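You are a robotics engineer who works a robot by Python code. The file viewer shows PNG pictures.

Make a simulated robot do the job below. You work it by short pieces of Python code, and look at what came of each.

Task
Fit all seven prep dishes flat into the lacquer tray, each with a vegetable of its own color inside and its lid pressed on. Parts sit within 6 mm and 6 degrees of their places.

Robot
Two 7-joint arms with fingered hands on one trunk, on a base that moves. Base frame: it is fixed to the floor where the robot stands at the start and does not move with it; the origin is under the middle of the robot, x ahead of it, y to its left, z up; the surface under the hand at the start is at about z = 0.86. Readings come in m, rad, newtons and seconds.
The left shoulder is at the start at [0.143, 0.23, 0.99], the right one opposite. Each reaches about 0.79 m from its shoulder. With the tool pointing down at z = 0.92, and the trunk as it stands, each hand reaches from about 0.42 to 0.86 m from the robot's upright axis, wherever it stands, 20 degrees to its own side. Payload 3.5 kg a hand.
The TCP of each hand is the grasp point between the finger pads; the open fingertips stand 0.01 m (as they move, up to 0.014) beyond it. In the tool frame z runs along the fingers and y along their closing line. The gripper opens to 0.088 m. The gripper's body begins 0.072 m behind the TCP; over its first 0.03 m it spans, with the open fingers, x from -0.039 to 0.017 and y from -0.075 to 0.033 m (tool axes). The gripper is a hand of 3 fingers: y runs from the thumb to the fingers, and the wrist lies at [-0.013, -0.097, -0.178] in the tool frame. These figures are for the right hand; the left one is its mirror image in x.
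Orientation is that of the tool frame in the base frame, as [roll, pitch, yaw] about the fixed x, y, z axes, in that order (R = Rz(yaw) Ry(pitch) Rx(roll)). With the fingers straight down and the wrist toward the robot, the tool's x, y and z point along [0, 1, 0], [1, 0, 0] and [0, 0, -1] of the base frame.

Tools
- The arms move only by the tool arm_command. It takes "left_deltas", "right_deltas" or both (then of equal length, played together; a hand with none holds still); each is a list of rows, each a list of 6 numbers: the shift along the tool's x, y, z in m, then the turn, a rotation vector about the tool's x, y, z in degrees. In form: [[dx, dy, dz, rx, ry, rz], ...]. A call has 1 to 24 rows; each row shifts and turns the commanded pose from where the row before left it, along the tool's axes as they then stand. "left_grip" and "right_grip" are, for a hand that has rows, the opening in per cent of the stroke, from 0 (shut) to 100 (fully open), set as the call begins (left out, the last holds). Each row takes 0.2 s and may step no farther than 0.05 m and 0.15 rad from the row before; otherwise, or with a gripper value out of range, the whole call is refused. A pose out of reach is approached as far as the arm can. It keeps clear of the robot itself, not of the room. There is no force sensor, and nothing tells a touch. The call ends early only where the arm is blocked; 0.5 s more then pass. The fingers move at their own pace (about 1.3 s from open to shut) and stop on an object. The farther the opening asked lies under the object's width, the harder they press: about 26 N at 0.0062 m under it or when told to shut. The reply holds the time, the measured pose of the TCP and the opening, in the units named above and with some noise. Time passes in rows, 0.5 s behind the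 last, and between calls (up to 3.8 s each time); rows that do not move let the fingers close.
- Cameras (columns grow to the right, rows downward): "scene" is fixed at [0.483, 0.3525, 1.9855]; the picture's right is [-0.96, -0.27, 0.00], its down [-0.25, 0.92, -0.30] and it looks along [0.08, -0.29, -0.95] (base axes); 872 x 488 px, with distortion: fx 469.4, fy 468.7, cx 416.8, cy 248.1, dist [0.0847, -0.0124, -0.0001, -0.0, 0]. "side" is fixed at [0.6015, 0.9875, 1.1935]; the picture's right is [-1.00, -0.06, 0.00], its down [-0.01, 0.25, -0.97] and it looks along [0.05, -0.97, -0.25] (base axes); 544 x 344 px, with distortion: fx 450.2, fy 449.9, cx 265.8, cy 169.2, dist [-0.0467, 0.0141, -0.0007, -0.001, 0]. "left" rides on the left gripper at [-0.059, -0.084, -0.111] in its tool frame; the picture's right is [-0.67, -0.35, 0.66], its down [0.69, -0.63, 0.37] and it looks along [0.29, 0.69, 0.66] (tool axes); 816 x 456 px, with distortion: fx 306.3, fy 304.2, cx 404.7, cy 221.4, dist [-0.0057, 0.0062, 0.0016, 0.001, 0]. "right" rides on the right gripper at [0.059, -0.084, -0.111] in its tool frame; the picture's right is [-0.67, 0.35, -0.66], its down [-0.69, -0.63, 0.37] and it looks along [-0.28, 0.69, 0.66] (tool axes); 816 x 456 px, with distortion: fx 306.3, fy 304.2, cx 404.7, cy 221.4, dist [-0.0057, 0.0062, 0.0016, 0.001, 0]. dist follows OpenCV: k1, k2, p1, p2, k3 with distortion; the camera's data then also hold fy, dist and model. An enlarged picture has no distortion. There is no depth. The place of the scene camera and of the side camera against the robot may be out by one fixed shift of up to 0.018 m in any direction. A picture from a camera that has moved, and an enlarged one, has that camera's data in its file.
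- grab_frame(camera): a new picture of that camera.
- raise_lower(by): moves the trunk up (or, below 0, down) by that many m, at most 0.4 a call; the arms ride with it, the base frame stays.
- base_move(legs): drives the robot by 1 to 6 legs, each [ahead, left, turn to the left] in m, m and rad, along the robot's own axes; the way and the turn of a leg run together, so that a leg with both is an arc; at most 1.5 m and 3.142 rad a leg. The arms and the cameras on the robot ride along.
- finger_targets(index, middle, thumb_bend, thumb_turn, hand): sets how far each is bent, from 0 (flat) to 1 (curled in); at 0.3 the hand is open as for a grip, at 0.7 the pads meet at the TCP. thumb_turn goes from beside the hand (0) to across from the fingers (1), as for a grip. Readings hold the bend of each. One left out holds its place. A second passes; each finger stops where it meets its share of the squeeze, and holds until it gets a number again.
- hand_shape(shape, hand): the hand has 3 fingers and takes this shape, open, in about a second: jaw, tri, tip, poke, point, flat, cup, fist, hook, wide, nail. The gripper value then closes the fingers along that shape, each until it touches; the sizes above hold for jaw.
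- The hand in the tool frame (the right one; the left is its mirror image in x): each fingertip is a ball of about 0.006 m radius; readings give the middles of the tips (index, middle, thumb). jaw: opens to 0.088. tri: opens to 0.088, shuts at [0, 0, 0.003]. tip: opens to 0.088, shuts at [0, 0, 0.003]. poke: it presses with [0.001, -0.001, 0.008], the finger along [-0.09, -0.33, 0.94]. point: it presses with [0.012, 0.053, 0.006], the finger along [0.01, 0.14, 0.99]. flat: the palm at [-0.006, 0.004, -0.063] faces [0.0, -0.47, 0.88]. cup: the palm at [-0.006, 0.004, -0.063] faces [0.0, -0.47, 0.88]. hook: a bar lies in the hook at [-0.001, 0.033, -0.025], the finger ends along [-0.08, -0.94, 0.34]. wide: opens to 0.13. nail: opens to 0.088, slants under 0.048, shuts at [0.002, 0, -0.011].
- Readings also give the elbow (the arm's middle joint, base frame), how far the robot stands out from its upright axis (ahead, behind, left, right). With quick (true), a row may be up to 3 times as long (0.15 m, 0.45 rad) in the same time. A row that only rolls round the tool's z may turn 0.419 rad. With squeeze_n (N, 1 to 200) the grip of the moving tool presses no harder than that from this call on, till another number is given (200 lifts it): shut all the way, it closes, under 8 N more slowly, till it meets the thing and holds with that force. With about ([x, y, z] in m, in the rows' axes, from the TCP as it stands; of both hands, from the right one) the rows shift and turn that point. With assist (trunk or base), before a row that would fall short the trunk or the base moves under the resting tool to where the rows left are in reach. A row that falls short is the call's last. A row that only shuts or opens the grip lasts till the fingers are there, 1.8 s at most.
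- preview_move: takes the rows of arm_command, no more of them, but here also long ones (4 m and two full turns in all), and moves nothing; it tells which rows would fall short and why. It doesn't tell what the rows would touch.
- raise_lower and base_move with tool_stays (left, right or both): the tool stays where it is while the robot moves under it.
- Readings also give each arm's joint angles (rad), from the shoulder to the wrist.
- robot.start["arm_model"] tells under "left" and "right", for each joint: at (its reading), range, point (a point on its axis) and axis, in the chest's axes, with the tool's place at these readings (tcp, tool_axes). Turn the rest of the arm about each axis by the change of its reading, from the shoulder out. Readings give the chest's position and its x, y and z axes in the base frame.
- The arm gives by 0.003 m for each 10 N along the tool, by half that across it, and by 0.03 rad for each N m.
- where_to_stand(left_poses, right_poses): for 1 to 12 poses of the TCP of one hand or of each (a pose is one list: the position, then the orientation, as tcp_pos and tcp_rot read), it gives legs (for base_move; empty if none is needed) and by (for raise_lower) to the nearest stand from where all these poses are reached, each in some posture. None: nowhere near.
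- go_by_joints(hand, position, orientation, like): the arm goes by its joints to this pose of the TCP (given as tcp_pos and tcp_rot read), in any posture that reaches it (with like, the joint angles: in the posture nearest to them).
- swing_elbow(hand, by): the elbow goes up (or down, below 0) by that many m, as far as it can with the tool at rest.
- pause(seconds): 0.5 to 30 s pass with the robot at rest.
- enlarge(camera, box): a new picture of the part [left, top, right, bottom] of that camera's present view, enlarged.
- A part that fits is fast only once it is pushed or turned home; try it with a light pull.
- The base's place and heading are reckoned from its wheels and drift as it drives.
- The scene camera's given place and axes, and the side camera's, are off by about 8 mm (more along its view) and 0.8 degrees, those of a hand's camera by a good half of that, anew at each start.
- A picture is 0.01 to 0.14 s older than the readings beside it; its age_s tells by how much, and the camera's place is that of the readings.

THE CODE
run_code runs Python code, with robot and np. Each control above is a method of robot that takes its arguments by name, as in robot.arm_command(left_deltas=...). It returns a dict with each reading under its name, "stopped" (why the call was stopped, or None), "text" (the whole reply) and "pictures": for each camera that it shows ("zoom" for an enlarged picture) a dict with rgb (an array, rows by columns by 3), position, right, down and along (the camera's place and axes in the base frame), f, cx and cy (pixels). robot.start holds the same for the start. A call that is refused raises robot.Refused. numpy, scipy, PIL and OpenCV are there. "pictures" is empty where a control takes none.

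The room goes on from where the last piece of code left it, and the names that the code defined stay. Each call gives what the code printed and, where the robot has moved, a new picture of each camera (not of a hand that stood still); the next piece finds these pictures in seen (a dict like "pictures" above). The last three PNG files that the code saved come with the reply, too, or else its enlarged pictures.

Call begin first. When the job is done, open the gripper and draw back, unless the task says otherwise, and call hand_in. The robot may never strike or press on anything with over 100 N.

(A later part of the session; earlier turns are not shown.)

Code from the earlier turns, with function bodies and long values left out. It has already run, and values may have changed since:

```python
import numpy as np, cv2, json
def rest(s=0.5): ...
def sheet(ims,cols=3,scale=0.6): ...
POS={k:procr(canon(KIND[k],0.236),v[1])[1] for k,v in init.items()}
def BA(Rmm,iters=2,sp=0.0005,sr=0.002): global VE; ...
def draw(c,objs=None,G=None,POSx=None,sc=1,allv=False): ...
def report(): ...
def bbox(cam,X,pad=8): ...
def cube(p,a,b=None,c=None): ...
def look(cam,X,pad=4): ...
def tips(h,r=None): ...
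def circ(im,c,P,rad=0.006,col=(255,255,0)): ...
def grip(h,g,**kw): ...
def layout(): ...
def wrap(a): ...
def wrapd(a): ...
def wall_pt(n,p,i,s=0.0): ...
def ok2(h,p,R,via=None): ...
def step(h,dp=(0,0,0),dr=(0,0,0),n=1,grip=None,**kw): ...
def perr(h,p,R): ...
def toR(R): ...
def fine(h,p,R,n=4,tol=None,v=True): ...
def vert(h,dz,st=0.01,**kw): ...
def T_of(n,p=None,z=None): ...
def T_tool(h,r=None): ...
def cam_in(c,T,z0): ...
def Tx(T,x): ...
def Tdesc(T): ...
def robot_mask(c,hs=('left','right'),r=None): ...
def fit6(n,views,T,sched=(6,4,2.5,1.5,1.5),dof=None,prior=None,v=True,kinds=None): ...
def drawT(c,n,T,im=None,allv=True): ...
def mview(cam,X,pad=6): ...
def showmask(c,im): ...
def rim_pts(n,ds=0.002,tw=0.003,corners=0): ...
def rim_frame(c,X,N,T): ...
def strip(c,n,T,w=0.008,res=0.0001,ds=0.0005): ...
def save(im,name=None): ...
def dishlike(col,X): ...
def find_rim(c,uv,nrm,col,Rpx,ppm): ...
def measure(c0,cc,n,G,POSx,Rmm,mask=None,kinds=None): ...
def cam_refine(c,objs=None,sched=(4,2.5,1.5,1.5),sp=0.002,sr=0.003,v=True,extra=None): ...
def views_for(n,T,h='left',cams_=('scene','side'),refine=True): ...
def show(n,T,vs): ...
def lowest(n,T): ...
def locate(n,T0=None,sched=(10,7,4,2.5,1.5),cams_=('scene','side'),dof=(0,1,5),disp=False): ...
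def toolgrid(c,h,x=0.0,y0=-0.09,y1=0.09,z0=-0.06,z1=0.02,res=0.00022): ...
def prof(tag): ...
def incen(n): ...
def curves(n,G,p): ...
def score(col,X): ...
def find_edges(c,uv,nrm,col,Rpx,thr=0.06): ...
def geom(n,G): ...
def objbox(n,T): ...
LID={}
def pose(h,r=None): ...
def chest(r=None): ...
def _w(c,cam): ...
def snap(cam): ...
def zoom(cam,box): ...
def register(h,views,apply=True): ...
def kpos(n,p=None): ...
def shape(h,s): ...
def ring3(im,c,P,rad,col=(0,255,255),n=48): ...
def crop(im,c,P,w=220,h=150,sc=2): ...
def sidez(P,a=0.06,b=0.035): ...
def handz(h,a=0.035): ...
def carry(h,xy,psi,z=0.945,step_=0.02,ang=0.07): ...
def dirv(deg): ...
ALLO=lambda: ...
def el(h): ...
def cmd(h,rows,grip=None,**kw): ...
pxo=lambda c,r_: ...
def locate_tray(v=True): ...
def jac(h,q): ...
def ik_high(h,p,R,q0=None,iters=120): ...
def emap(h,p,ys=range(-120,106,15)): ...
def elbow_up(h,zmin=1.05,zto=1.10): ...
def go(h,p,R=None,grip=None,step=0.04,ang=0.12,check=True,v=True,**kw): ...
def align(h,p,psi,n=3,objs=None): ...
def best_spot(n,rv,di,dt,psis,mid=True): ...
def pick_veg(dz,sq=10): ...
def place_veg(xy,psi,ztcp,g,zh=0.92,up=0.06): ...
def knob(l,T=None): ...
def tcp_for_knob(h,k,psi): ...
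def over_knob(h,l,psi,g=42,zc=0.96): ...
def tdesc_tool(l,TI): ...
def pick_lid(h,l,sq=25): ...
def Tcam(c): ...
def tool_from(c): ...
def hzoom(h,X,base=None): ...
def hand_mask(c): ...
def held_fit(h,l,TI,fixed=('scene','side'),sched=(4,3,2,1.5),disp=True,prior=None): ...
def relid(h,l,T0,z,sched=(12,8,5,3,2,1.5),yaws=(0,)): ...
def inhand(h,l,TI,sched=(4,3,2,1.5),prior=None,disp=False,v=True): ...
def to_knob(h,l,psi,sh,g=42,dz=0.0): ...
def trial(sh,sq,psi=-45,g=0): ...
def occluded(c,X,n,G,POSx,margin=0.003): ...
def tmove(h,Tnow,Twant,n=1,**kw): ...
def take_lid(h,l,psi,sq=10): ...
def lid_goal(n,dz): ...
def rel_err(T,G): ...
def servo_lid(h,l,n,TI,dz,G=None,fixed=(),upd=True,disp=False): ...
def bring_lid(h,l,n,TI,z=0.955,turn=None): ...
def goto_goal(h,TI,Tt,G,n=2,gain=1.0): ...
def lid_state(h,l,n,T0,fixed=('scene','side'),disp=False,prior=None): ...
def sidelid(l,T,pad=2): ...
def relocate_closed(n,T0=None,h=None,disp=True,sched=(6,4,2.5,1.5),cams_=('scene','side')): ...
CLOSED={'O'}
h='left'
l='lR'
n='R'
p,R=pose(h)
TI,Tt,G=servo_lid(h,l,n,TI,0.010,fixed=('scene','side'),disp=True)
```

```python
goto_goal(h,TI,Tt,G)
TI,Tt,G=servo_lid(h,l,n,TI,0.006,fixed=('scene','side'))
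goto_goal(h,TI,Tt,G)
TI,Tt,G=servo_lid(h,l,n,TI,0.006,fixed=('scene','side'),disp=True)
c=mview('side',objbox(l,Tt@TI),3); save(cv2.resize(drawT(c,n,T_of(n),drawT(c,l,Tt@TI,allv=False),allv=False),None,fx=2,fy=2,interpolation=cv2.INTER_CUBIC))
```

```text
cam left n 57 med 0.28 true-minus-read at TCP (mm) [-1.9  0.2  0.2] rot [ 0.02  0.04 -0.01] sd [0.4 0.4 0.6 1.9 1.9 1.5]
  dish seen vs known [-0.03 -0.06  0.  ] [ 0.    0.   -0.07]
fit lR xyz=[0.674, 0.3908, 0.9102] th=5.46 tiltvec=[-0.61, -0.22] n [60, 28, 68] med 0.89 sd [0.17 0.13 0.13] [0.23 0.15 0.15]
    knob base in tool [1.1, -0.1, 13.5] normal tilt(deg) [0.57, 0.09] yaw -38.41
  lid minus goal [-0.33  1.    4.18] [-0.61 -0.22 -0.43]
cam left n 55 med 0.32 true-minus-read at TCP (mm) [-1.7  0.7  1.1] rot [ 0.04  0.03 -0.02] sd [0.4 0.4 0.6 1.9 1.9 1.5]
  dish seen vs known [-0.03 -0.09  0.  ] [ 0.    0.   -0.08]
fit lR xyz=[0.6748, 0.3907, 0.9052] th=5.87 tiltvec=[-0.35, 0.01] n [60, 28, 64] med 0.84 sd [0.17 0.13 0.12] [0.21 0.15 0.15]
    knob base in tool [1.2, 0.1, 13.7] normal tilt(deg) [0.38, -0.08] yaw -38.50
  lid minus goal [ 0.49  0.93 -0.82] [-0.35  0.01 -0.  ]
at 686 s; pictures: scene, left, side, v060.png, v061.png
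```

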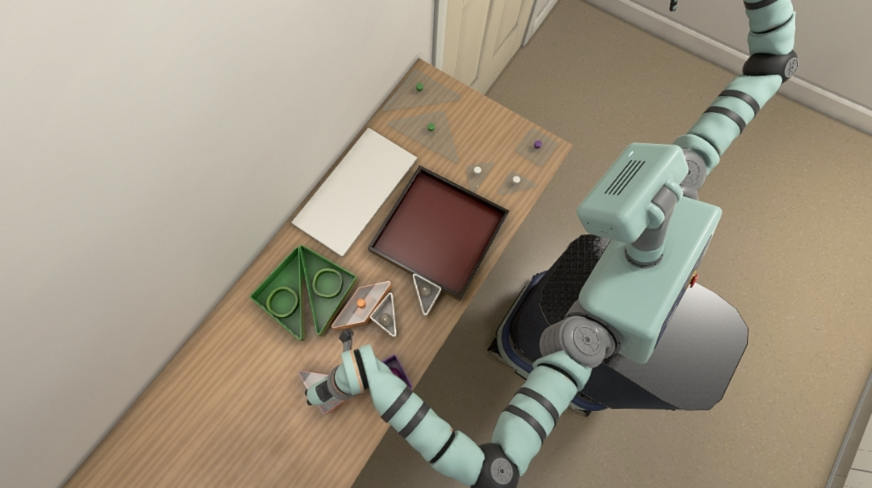

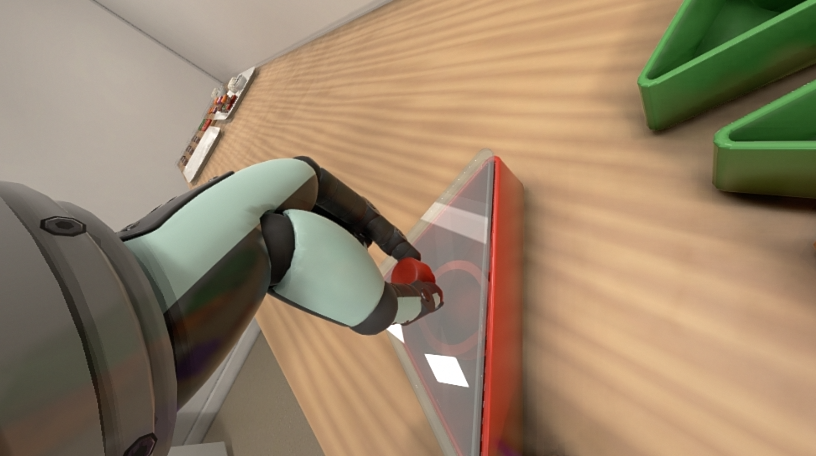

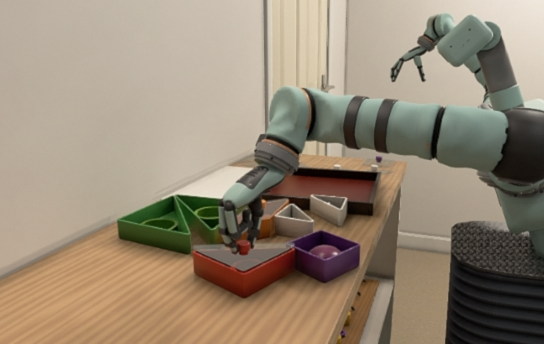

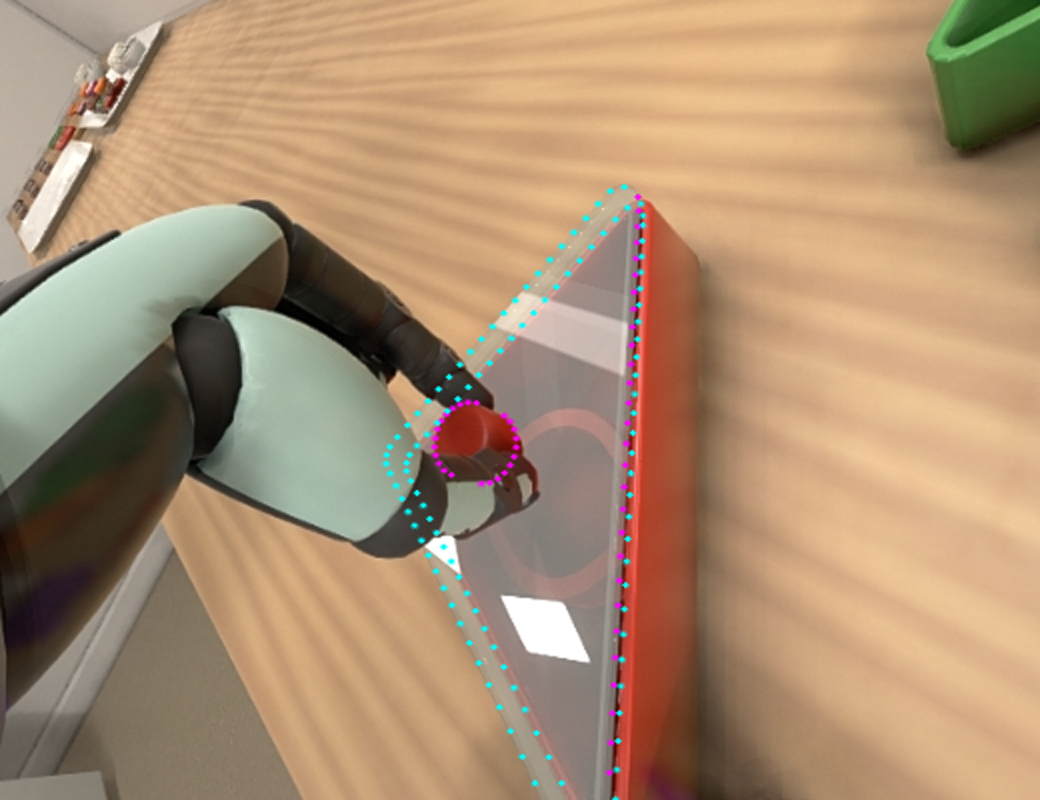

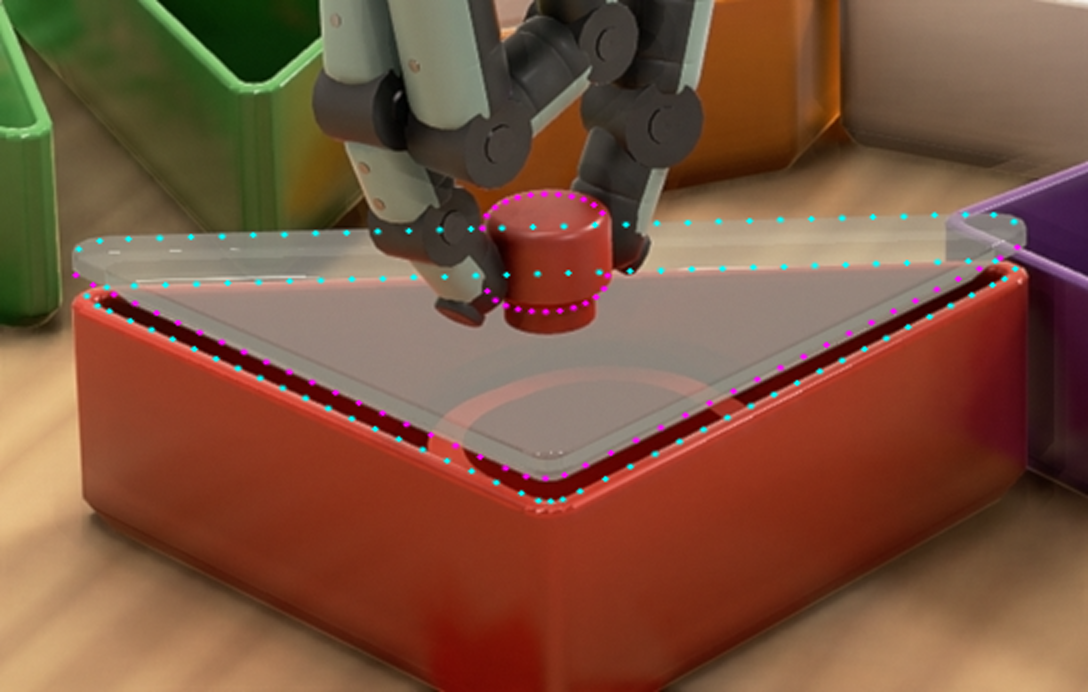

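```python
G[2,3]-=0.0065
goto_goal(h,TI,Tt,G,n=3); rest()
T=lid_state(h,l,n,lid_goal(n,0.001))
save(cv2.resize(sidelid(l,T),None,fx=2,fy=2,interpolation=cv2.INTER_CUBIC))
```

```text
lid vs seated [-0.32 -0.49  0.45] [ 0.2  -0.17  0.11] corner gaps [0.1 0.6 0.6] tool z 0.9135 [[-0.0001, 0.013, 0.0025], [0.0077, -0.0012, -0.0494], [0.0001, -0.0129, 0.0018]]
at 687 s; pictures: scene, left, side, v062.png
```

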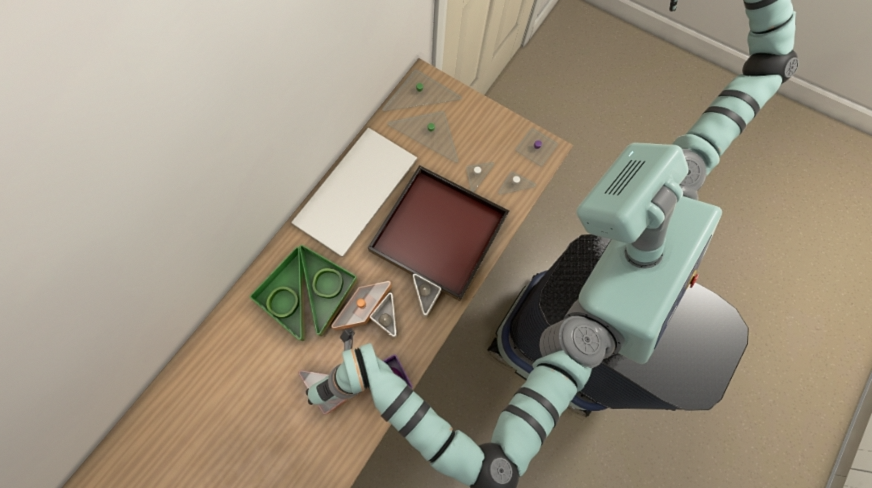

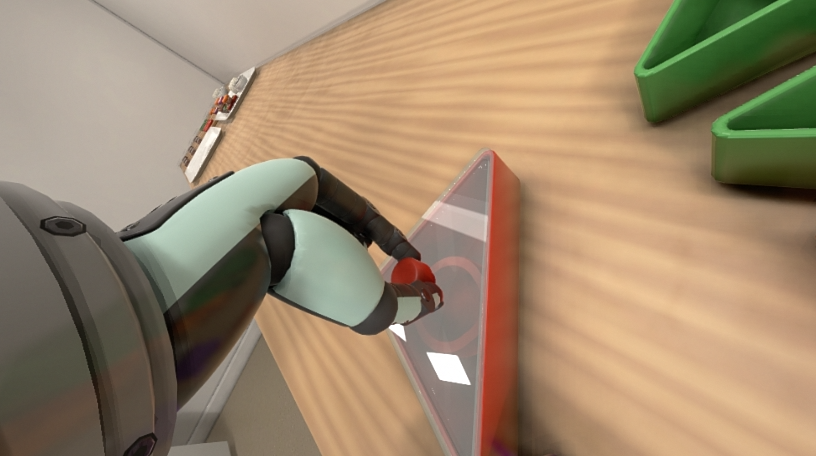

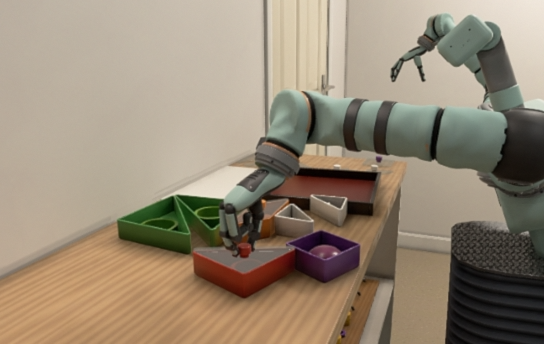

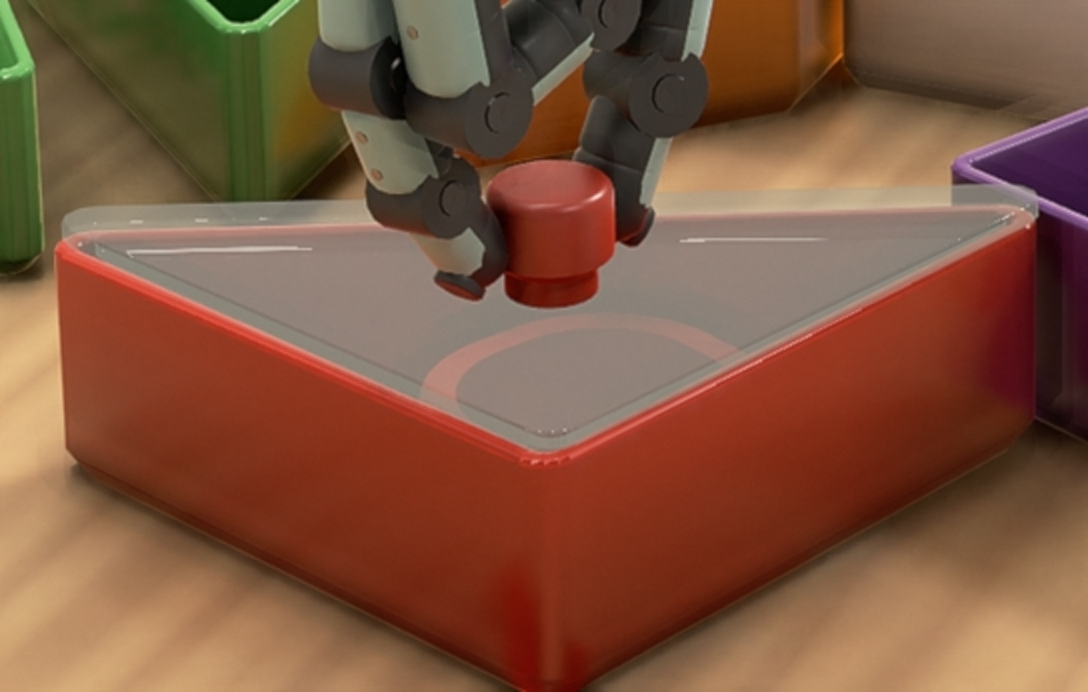

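```python
def press(h,steps=3,d=0.0045):
    z0=pose(h)[0][2]; done=0
    for i in range(steps):
        r=step(h,(0,0,-d),n=3); done+=d; print('  press',i,'z moved %.1f of %.1f'%((z0-pose(h)[0][2])*1000,done*1000),r['stopped'],r[h+'_fingertips'],r[h+'_gripper_width'])
        if r['stopped']: break
    rest(1.0); print('  held: z moved %.1f'%((z0-pose(h)[0][2])*1000))
    step(h,(0,0,done),n=4); rest(); print('  back: %.1f'%((z0-pose(h)[0][2])*1000))
press(h)
T=lid_state(h,l,n,lid_goal(n,0.0)); a=sidelid(l,T); box=np.vstack([objbox(l,T),objbox(l,T)-[0,0,0.045]]); a=look('side',box,2)['rgb']
step(h,(0,0,0.006),n=3); rest(1.0)
T2=lid_state(h,l,n,lid_goal(n,0.004),prior=[0.004]*3+[0.03]*3); b=look('side',box,2)['rgb']
save(sheet([a,b],2,1.5))
```

```text
press 0 z moved 2.5 of 4.5 None [[-0.0001, 0.013, 0.0025], [0.0077, -0.0012, -0.0494], [0.0013, -0.0123, 0.0022]] 0.0162
  press 1 z moved 1.9 of 9.0 None [[-0.0001, 0.013, 0.0025], [0.0077, -0.0012, -0.0494], [0.0013, -0.0123, 0.0022]] 0.0167
  press 2 z moved 2.1 of 13.5 None [[-0.0001, 0.013, 0.0025], [0.0077, -0.0012, -0.0494], [0.0013, -0.0123, 0.0022]] 0.0171
  held: z moved 2.9
  back: -0.3
  lid vs seated [-0.34  0.07  0.64] [ 1.36  0.12 -2.2 ] corner gaps [0.  0.  1.9] tool z 0.9140 [[-0.0008, 0.0135, 0.0034], [0.0068, -0.0018, -0.0482], [-0.0002, -0.0117, 0.0025]]
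  lid vs seated [-0.42  0.65  5.8 ] [ 1.79  0.59 -2.24] corner gaps [5.6 4.4 7.5] tool z 0.9189 [[-0.0008, 0.0135, 0.0034], [0.0068, -0.0018, -0.0482], [-0.0002, -0.0117, 0.0025]]
at 694 s; pictures: scene, left, side, v063.png
```

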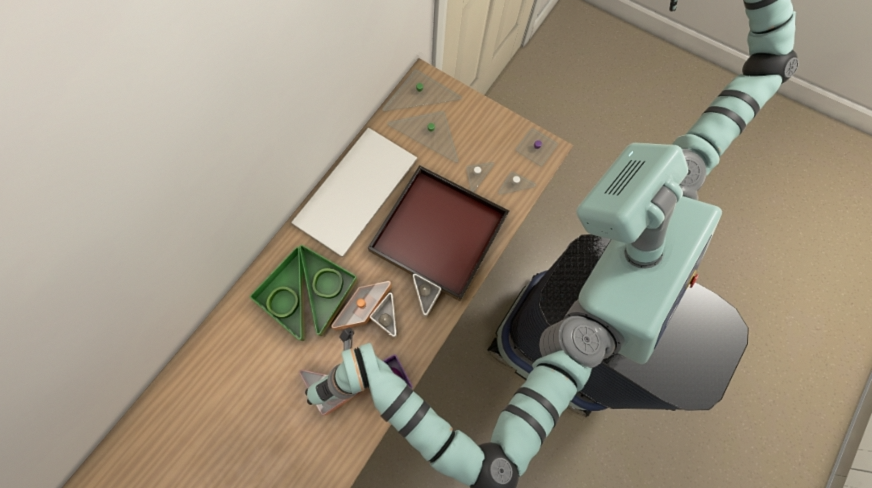

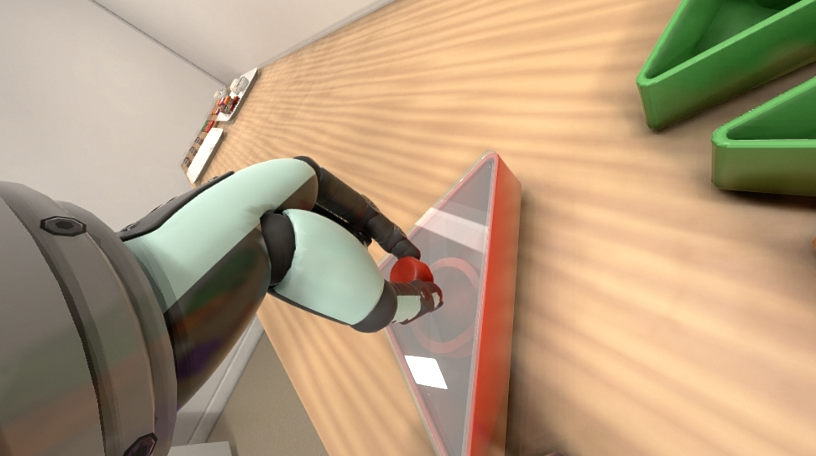

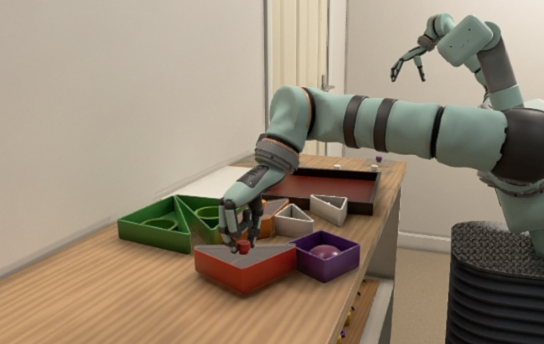

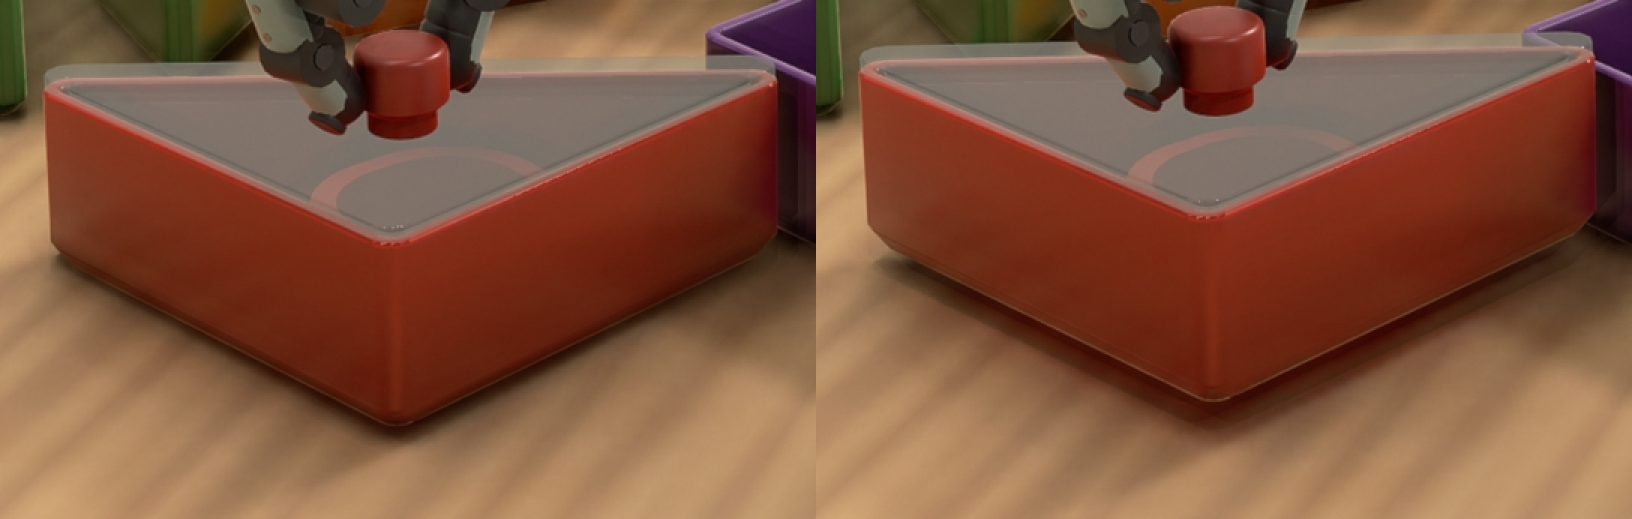

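```python
def finish_lid(h,l,n,T,dn=0.007):
    step(h,(0,0,-dn),n=3); rest(); grip(h,42); vert(h,0.024,0.008); rest()
    LID['l'+n]=LID[l] if l=='l'+n else LID['l'+n]
    T=relocate_closed(n,T,h); CLOSED.add(n); return T
T=finish_lid(h,l,n,T2)
locate('P',sched=(4,2.5,1.5)); print(POS['P'])
```

```text
fit lR xyz=[0.6744, 0.3895, 0.9] th=3.38 tiltvec=[0.0, 0.0] n [82, 24, 92] med 0.72 sd [0.14 0.12 0.  ] [0.   0.   0.16]
fit P xyz=[0.5583, 0.3401, 0.8972] th=-135.77 tiltvec=[0.0, 0.0] n [4, 68] med 0.51 sd [0.21 0.19 0.  ] [0.   0.   0.37]
[ 0.55829992  0.34006686 -2.36958355]
at 699 s; pictures: scene, left, side, v064.png
```

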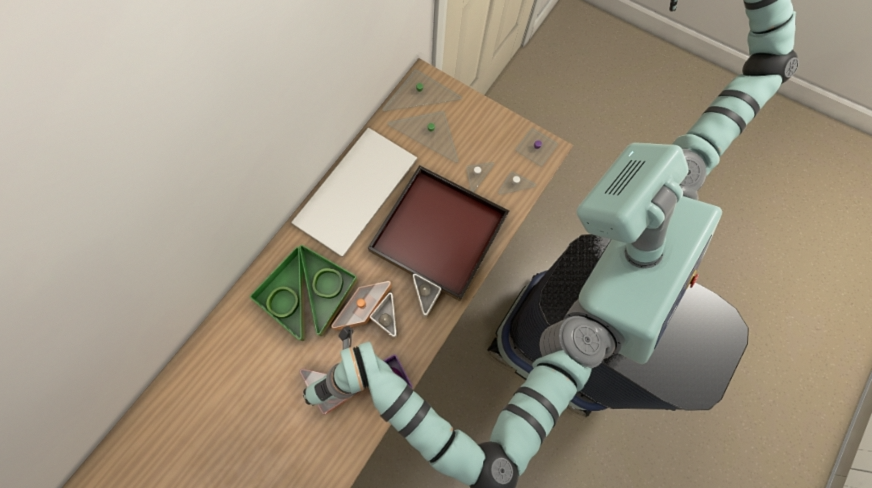

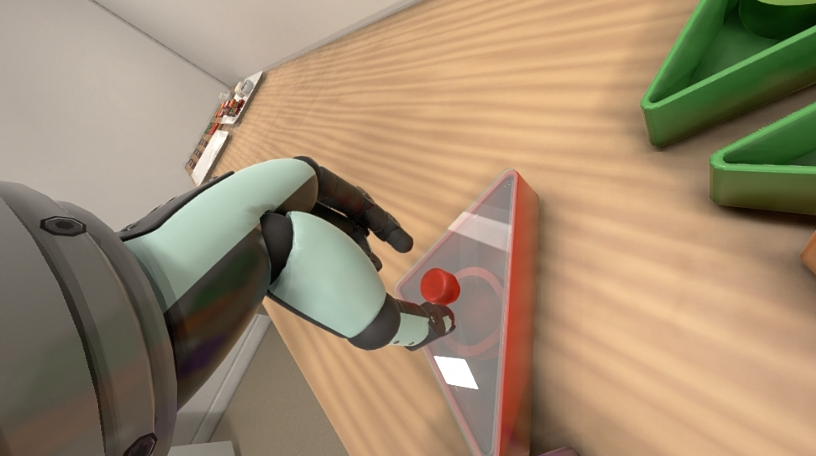

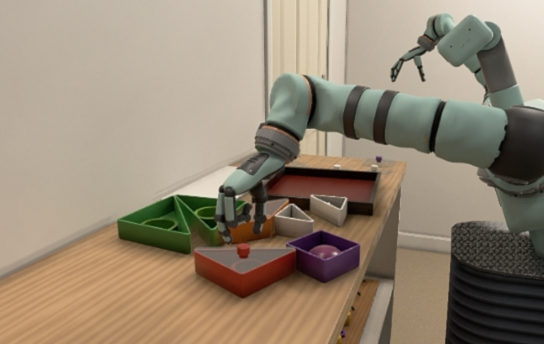

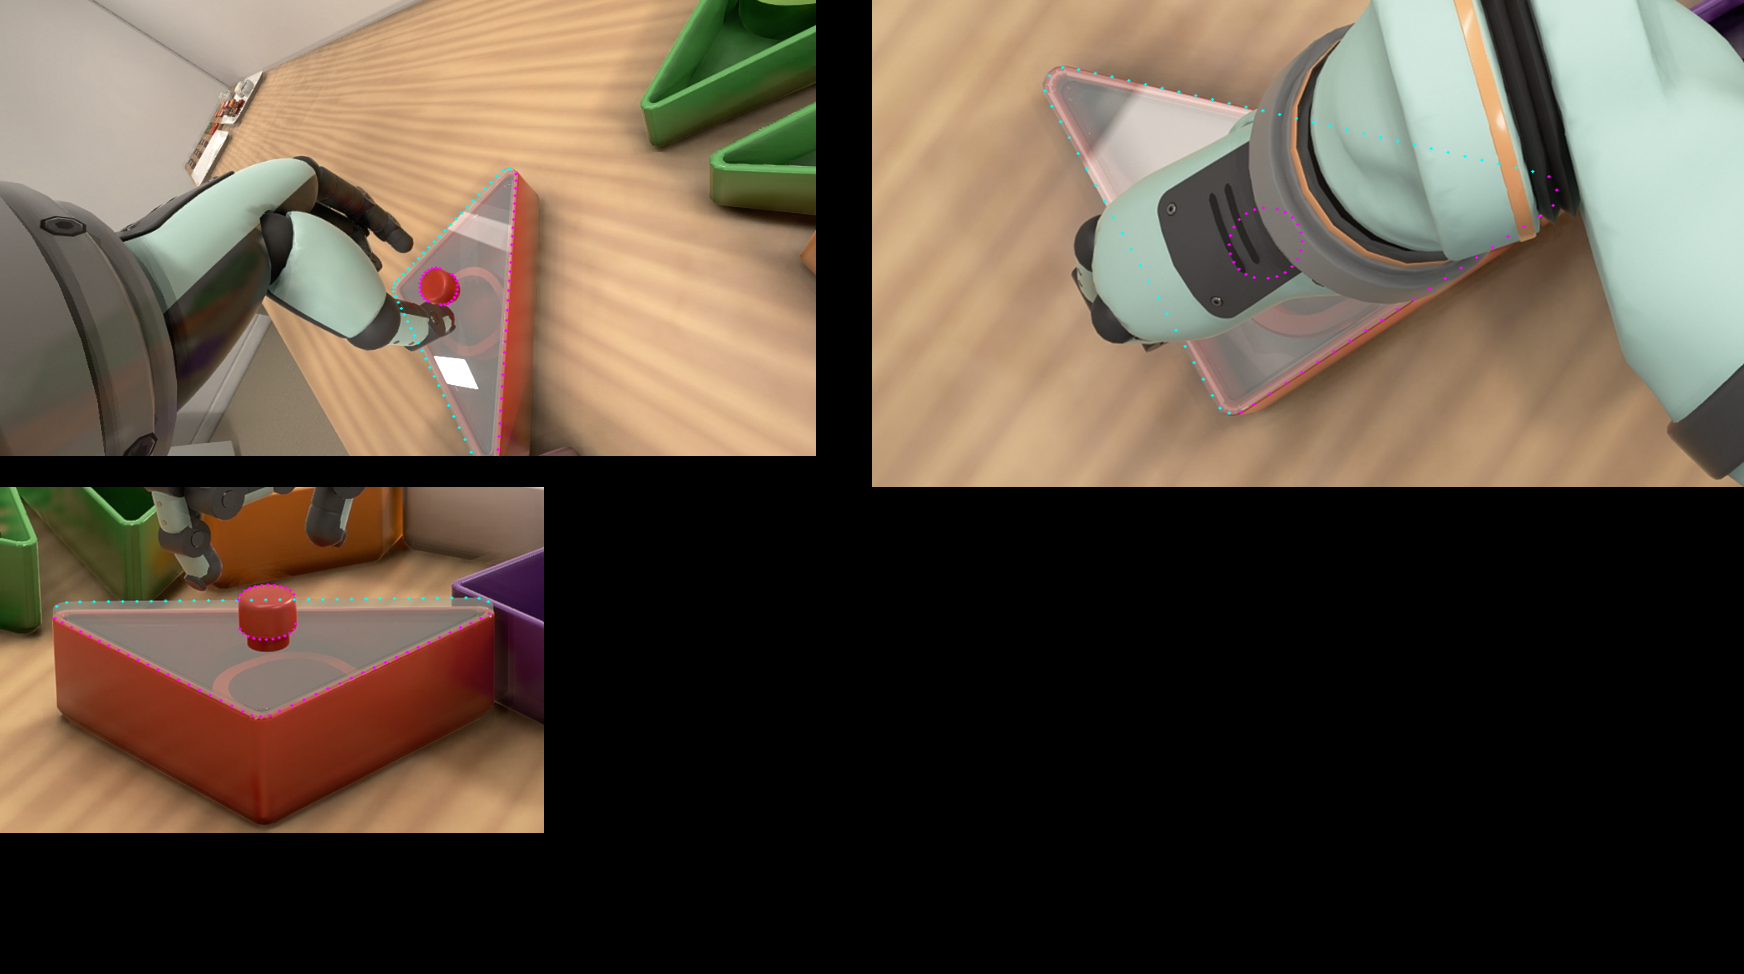

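```python
def fetch(h,l,psi,via=((0.6,0.0,-30),),z=0.965,take=True):
    p,R=pose(h)
    if p[2]<z-0.003: vert(h,z-p[2],0.012)
    for x,y,a in via: go(h,[x,y,z],a,step=0.03,ang=0.08,v=False)
    k=knob(l); xy=tcp_for_knob(h,k,psi)
    go(h,[*xy,k[2]+0.075],psi,step=0.03,ang=0.08); print(el(h))
    c=relid(h,l,LID[l],LID[l][2,3],sched=(5,3,2,1.5)); save(crop(drawT(c,l,LID[l],allv=False),c,k,260,200,1.5))
    if take:
        POS.pop('k'+l[1:],None); TI=take_lid(h,l,psi); return inhand(h,l,TI,disp=True)
l='lP'; n='P'
TI=fetch(h,l,-60,via=((0.6,0.05,-20),(0.5,-0.2,-50)))
```

```text
t=710.7 left p=[0.3509, -0.3367, 0.9396] yaw=-59.89 zt=[0.003, 0.001, -1.0] w=0.0371 stop=None err [-0.3, 0.5, -0.7] [0.06, -0.17, 0.11] elbow z 1.1306
elbow=[0.4221, 0.0177, 1.1306] q=[2.424, 0.365, -1.361, 1.607, 1.843, -1.41, 1.573]
cam left n 20 med 0.17 true-minus-read at TCP (mm) [-0.1  0.  -0.2] rot [ 0.    0.01 -0.  ] sd [0.5 0.5 1.1 1.9 1.9 2. ]
relid lP 79 xyz=[0.3509, -0.3355, 0.8653] th=-21.04 tiltvec=[0.0, 0.0]
last correction [ 0.4 -0.4  0.5]
    knob base in tool [-0.9, -2.2, 12.5] normal tilt(deg) [0.42, 0.14] yaw 38.91 [[0.0, 0.0249, 0.0028], [0.0077, -0.0029, -0.0403], [0.0005, -0.0249, 0.0036]] 0.0371
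    knob base in tool [-0.5, -0.8, 11.7] normal tilt(deg) [0.28, -0.2] yaw 38.30 [[-0.0006, 0.0131, 0.0029], [0.0068, -0.003, -0.0446], [0.0004, -0.0124, 0.0022]] 0.0163
    knob base in tool [-0.5, -0.8, 11.7] normal tilt(deg) [0.19, -0.57] yaw 38.34 [[-0.0006, 0.0131, 0.0029], [0.0075, -0.0036, -0.0491], [0.0004, -0.0124, 0.0022]] 0.0163
    knob base in tool [-0.5, -0.8, 11.7] normal tilt(deg) [0.25, -0.57] yaw 38.35 [[-0.0006, 0.0131, 0.0029], [0.0075, -0.0036, -0.0491], [0.0004, -0.0124, 0.0022]] 0.0163
at 721 s; pictures: scene, left, side, v065.png, v066.png
```

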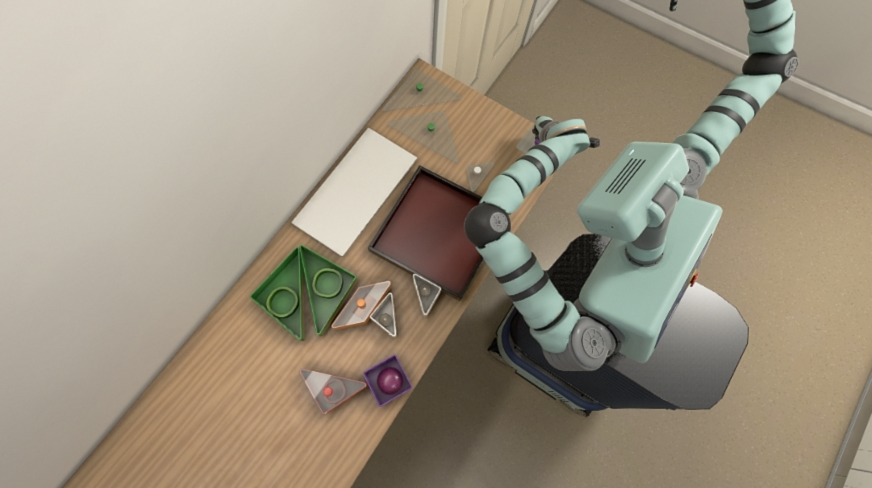

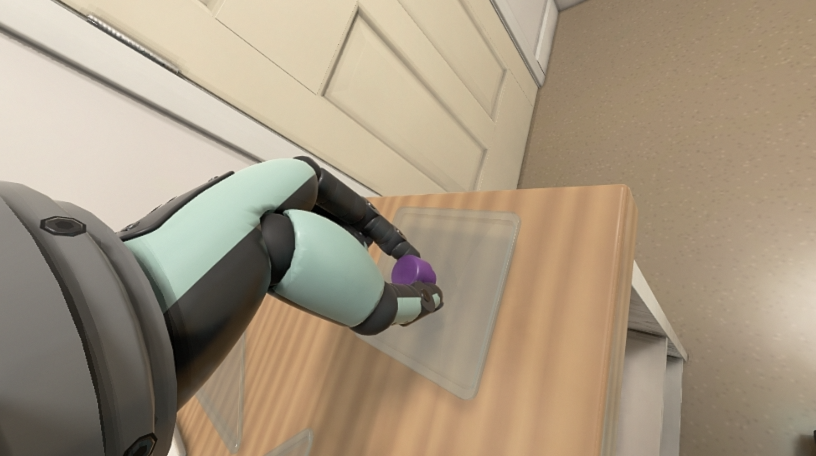

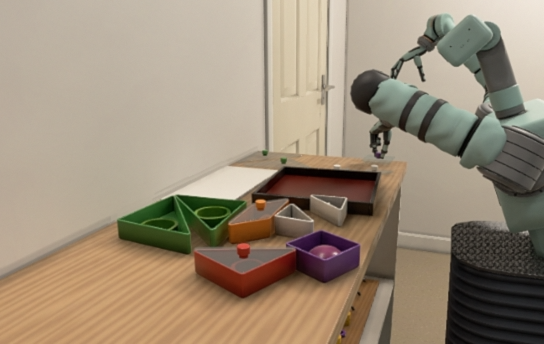

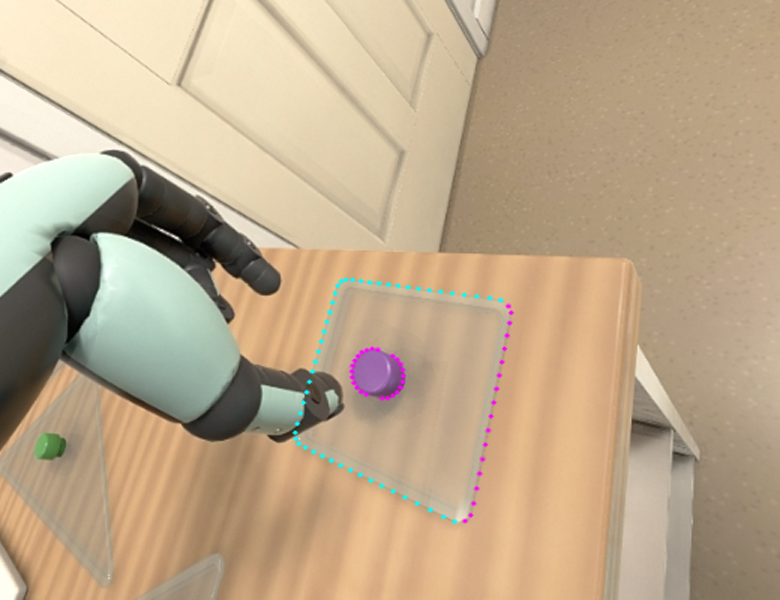

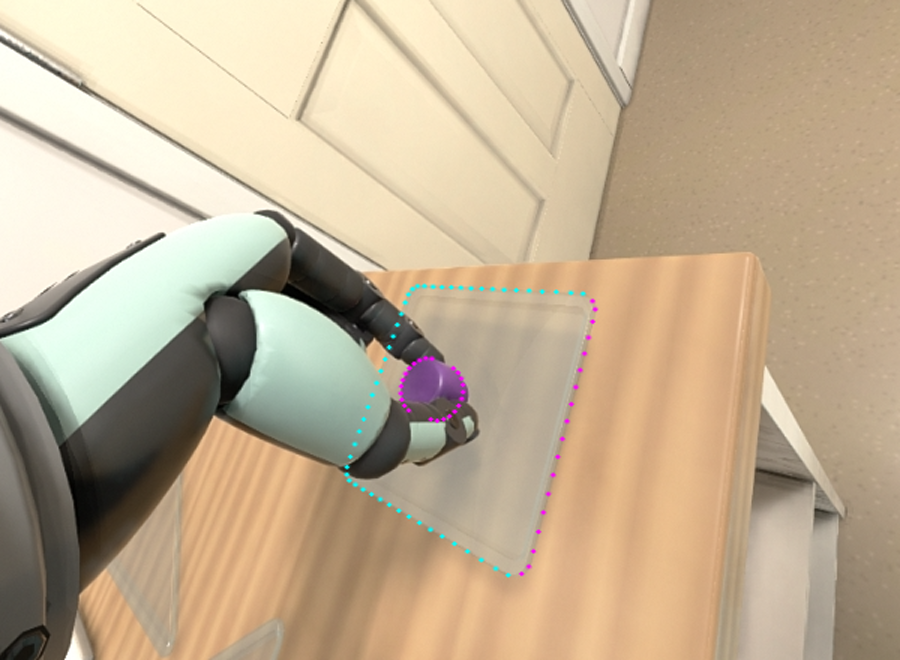

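```python
def deliver(h,l,n,TI,via,turn=None,z=0.96,fixed=('scene','side')):
    p,R=pose(h)
    if p[2]<z-0.003: vert(h,z-p[2],0.012)
    for x,y,a in via: go(h,[x,y,z],a,step=0.02,ang=0.07,v=False)
    TI=inhand(h,l,TI,sched=(5,4,3,2,1.5))
    bring_lid(h,l,n,TI,z=z,turn=turn)
    TI=inhand(h,l,TI,sched=(5,4,3,2,1.5))
    TI,Tt,G=servo_lid(h,l,n,TI,0.011,fixed=fixed); goto_goal(h,TI,Tt,G)
    TI,Tt,G=servo_lid(h,l,n,TI,0.007,fixed=fixed); goto_goal(h,TI,Tt,G)
    TI,Tt,G=servo_lid(h,l,n,TI,0.007,fixed=fixed,disp=True)
    c=mview('side',objbox(l,Tt@TI),3); save(cv2.resize(drawT(c,n,T_of(n),drawT(c,l,Tt@TI,allv=False),allv=False),None,fx=2,fy=2,interpolation=cv2.INTER_CUBIC))
    return TI,Tt,G
TI,Tt,G=deliver(h,l,n,TI,((0.52,-0.18,-50),(0.62,0.1,-20)),turn=180)
```

```text
knob base in tool [-0.5, -0.8, 11.3] normal tilt(deg) [0.17, -0.55] yaw 37.81 [[-0.0006, 0.0131, 0.0029], [0.0075, -0.0036, -0.0491], [0.0004, -0.0124, 0.0022]] 0.0164
t=736.5 left p=[0.5587, 0.342, 0.934] yaw=6.46 zt=[0.008, -0.004, -1.0] w=0.0162 stop=None elbow=[0.2061, 0.4733, 1.05] q=[2.114, 2.393, -1.492, 2.164, 1.927, -1.482, 1.138]
    knob base in tool [-0.5, -0.7, 11.9] normal tilt(deg) [-0.21, -0.58] yaw 38.86 [[-0.0006, 0.0131, 0.0029], [0.007, -0.0014, -0.049], [-0.0007, -0.012, 0.0019]] 0.0162
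cam left n 187 med 0.80 true-minus-read at TCP (mm) [-1.6  0.5  1.1] rot [0.07 0.03 0.09] sd [0.3 0.3 0.3 1.4 1.3 1.2]
  dish seen vs known [-0.3  -0.08  0.  ] [ 0.  0. -0.]
fit lP xyz=[0.5584, 0.3418, 0.9227] th=45.40 tiltvec=[-0.93, 0.18] n [56, 38, 67] med 0.56 sd [0.12 0.12 0.12] [0.21 0.18 0.19]
    knob base in tool [-0.3, -0.4, 12.0] normal tilt(deg) [-0.7, -0.71] yaw 38.84
  lid minus goal [ 0.36  1.82 11.63] [-0.93  0.19  1.17]
cam left n 170 med 0.84 true-minus-read at TCP (mm) [-0.7  0.4  1.3] rot [ 0.08 -0.01  0.07] sd [0.3 0.3 0.4 1.4 1.4 1.3]
  dish seen vs known [-0.44 -0.02  0.  ] [0. 0. 0.]
fit lP xyz=[0.5587, 0.3402, 0.9114] th=44.04 tiltvec=[-0.3, -0.13] n [56, 38, 65] med 0.80 sd [0.13 0.13 0.12] [0.21 0.19 0.2 ]
    knob base in tool [-0.1, -0.2, 12.0] normal tilt(deg) [-1.01, -0.81] yaw 38.80
  lid minus goal [0.84 0.17 4.36] [-0.3  -0.13 -0.19]
cam left n 150 med 0.72 true-minus-read at TCP (mm) [-1.8  1.1  0.5] rot [0.11 0.09 0.08] sd [0.4 0.4 0.4 1.5 1.5 1.3]
  dish seen vs known [-0.35  0.02  0.  ] [ 0.    0.   -0.02]
fit lP xyz=[0.5579, 0.3419, 0.9066] th=43.43 tiltvec=[0.34, -0.0] n [56, 39, 68] med 1.09 sd [0.14 0.14 0.12] [0.21 0.18 0.22]
    knob base in tool [0.4, -0.1, 12.5] normal tilt(deg) [-0.99, -0.7] yaw 38.13
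  lid minus goal [-0.09  1.79 -0.41] [ 0.34 -0.   -0.78]
at 740 s; pictures: scene, left, side, v067.png, v068.png
```

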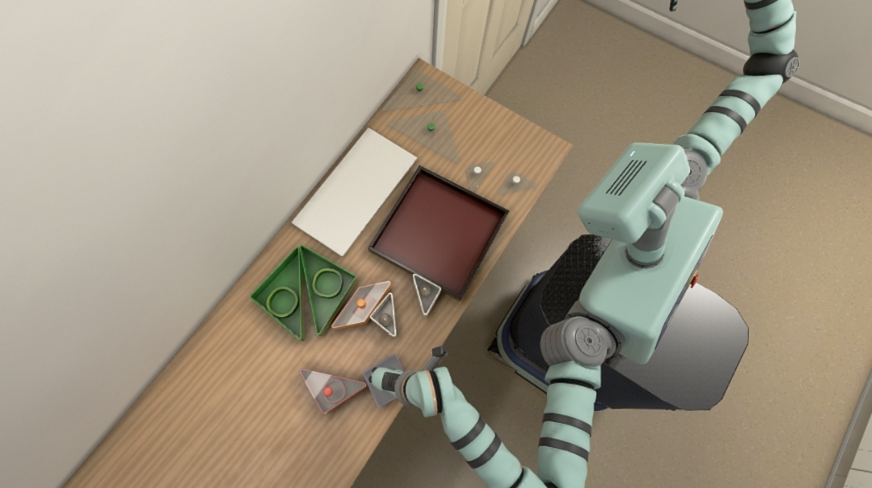

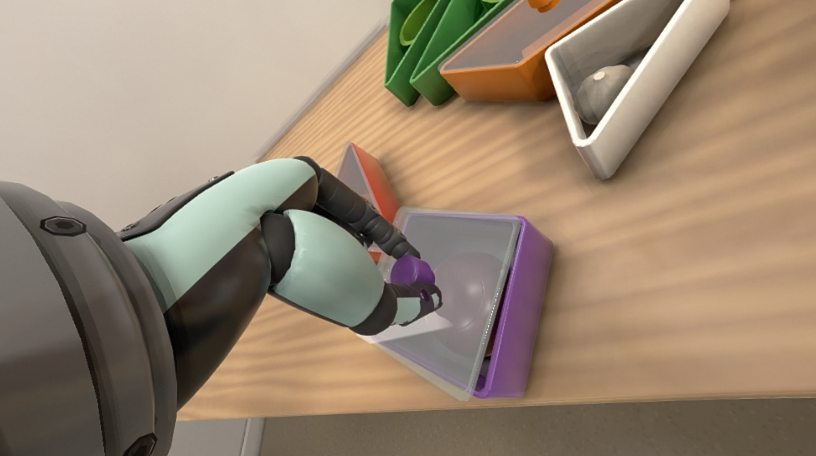

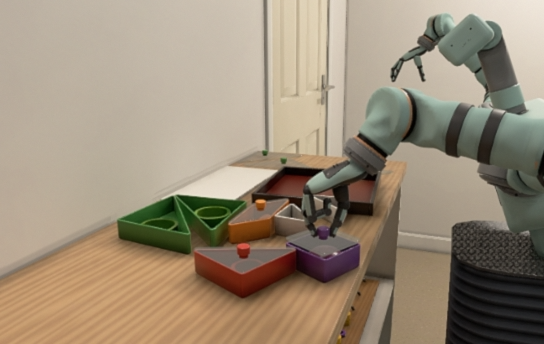

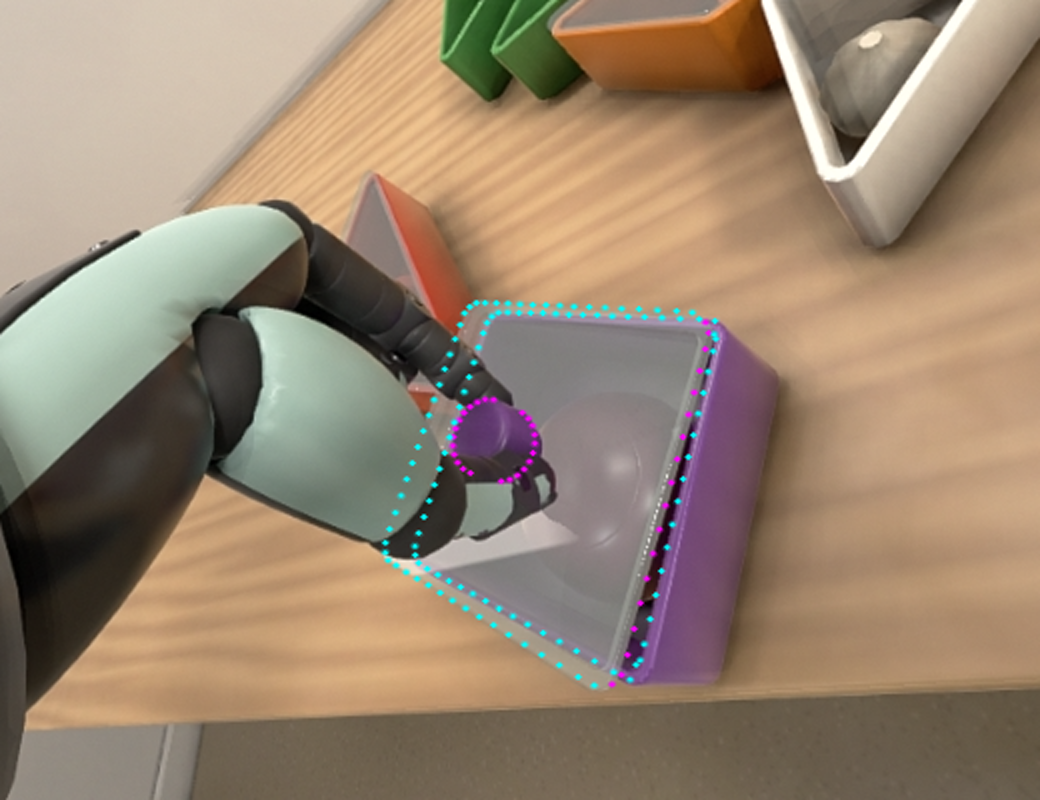

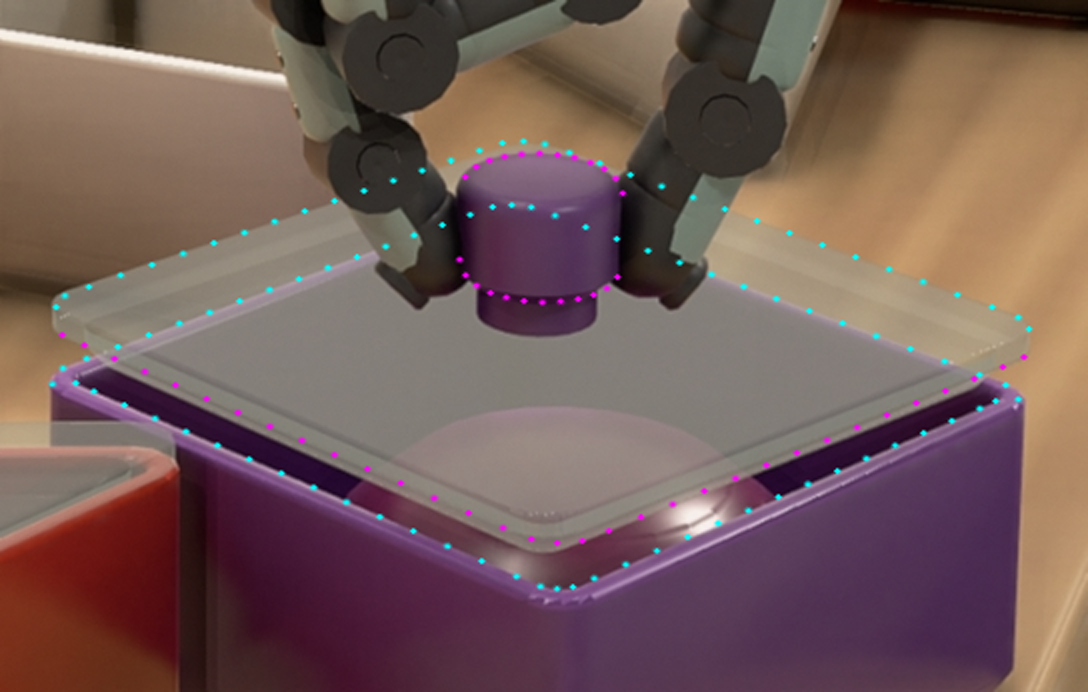

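```python
def seat(h,l,n,TI,Tt,G,dz=0.0075,gain=0.8):
    T=Tt@TI; G=G.copy(); G[:2,3]=T[:2,3]+gain*(G[:2,3]-T[:2,3])
    G[2,3]-=0.0015; goto_goal(h,TI,Tt,G,n=2); step(h,(0,0,-(dz-0.0015)),n=3); rest()
    T=lid_state(h,l,n,G@np.array([[1,0,0,0],[0,1,0,0],[0,0,1,-0.0045],[0,0,0,1.]]))
    save(cv2.resize(sidelid(l,T),None,fx=2,fy=2,interpolation=cv2.INTER_CUBIC)); return T
T=seat(h,l,n,TI,Tt,G)
```

```text
lid vs seated [ 0.16 -1.22 -0.11] [ 0.31 -0.13 -0.22] corner gaps [-0.4  0.   0.2 -0.2] tool z 0.9122 [[-0.0006, 0.0131, 0.0029], [0.007, -0.0014, -0.049], [0.0003, -0.0133, 0.0022]]
at 742 s; pictures: scene, left, side, v069.png
```

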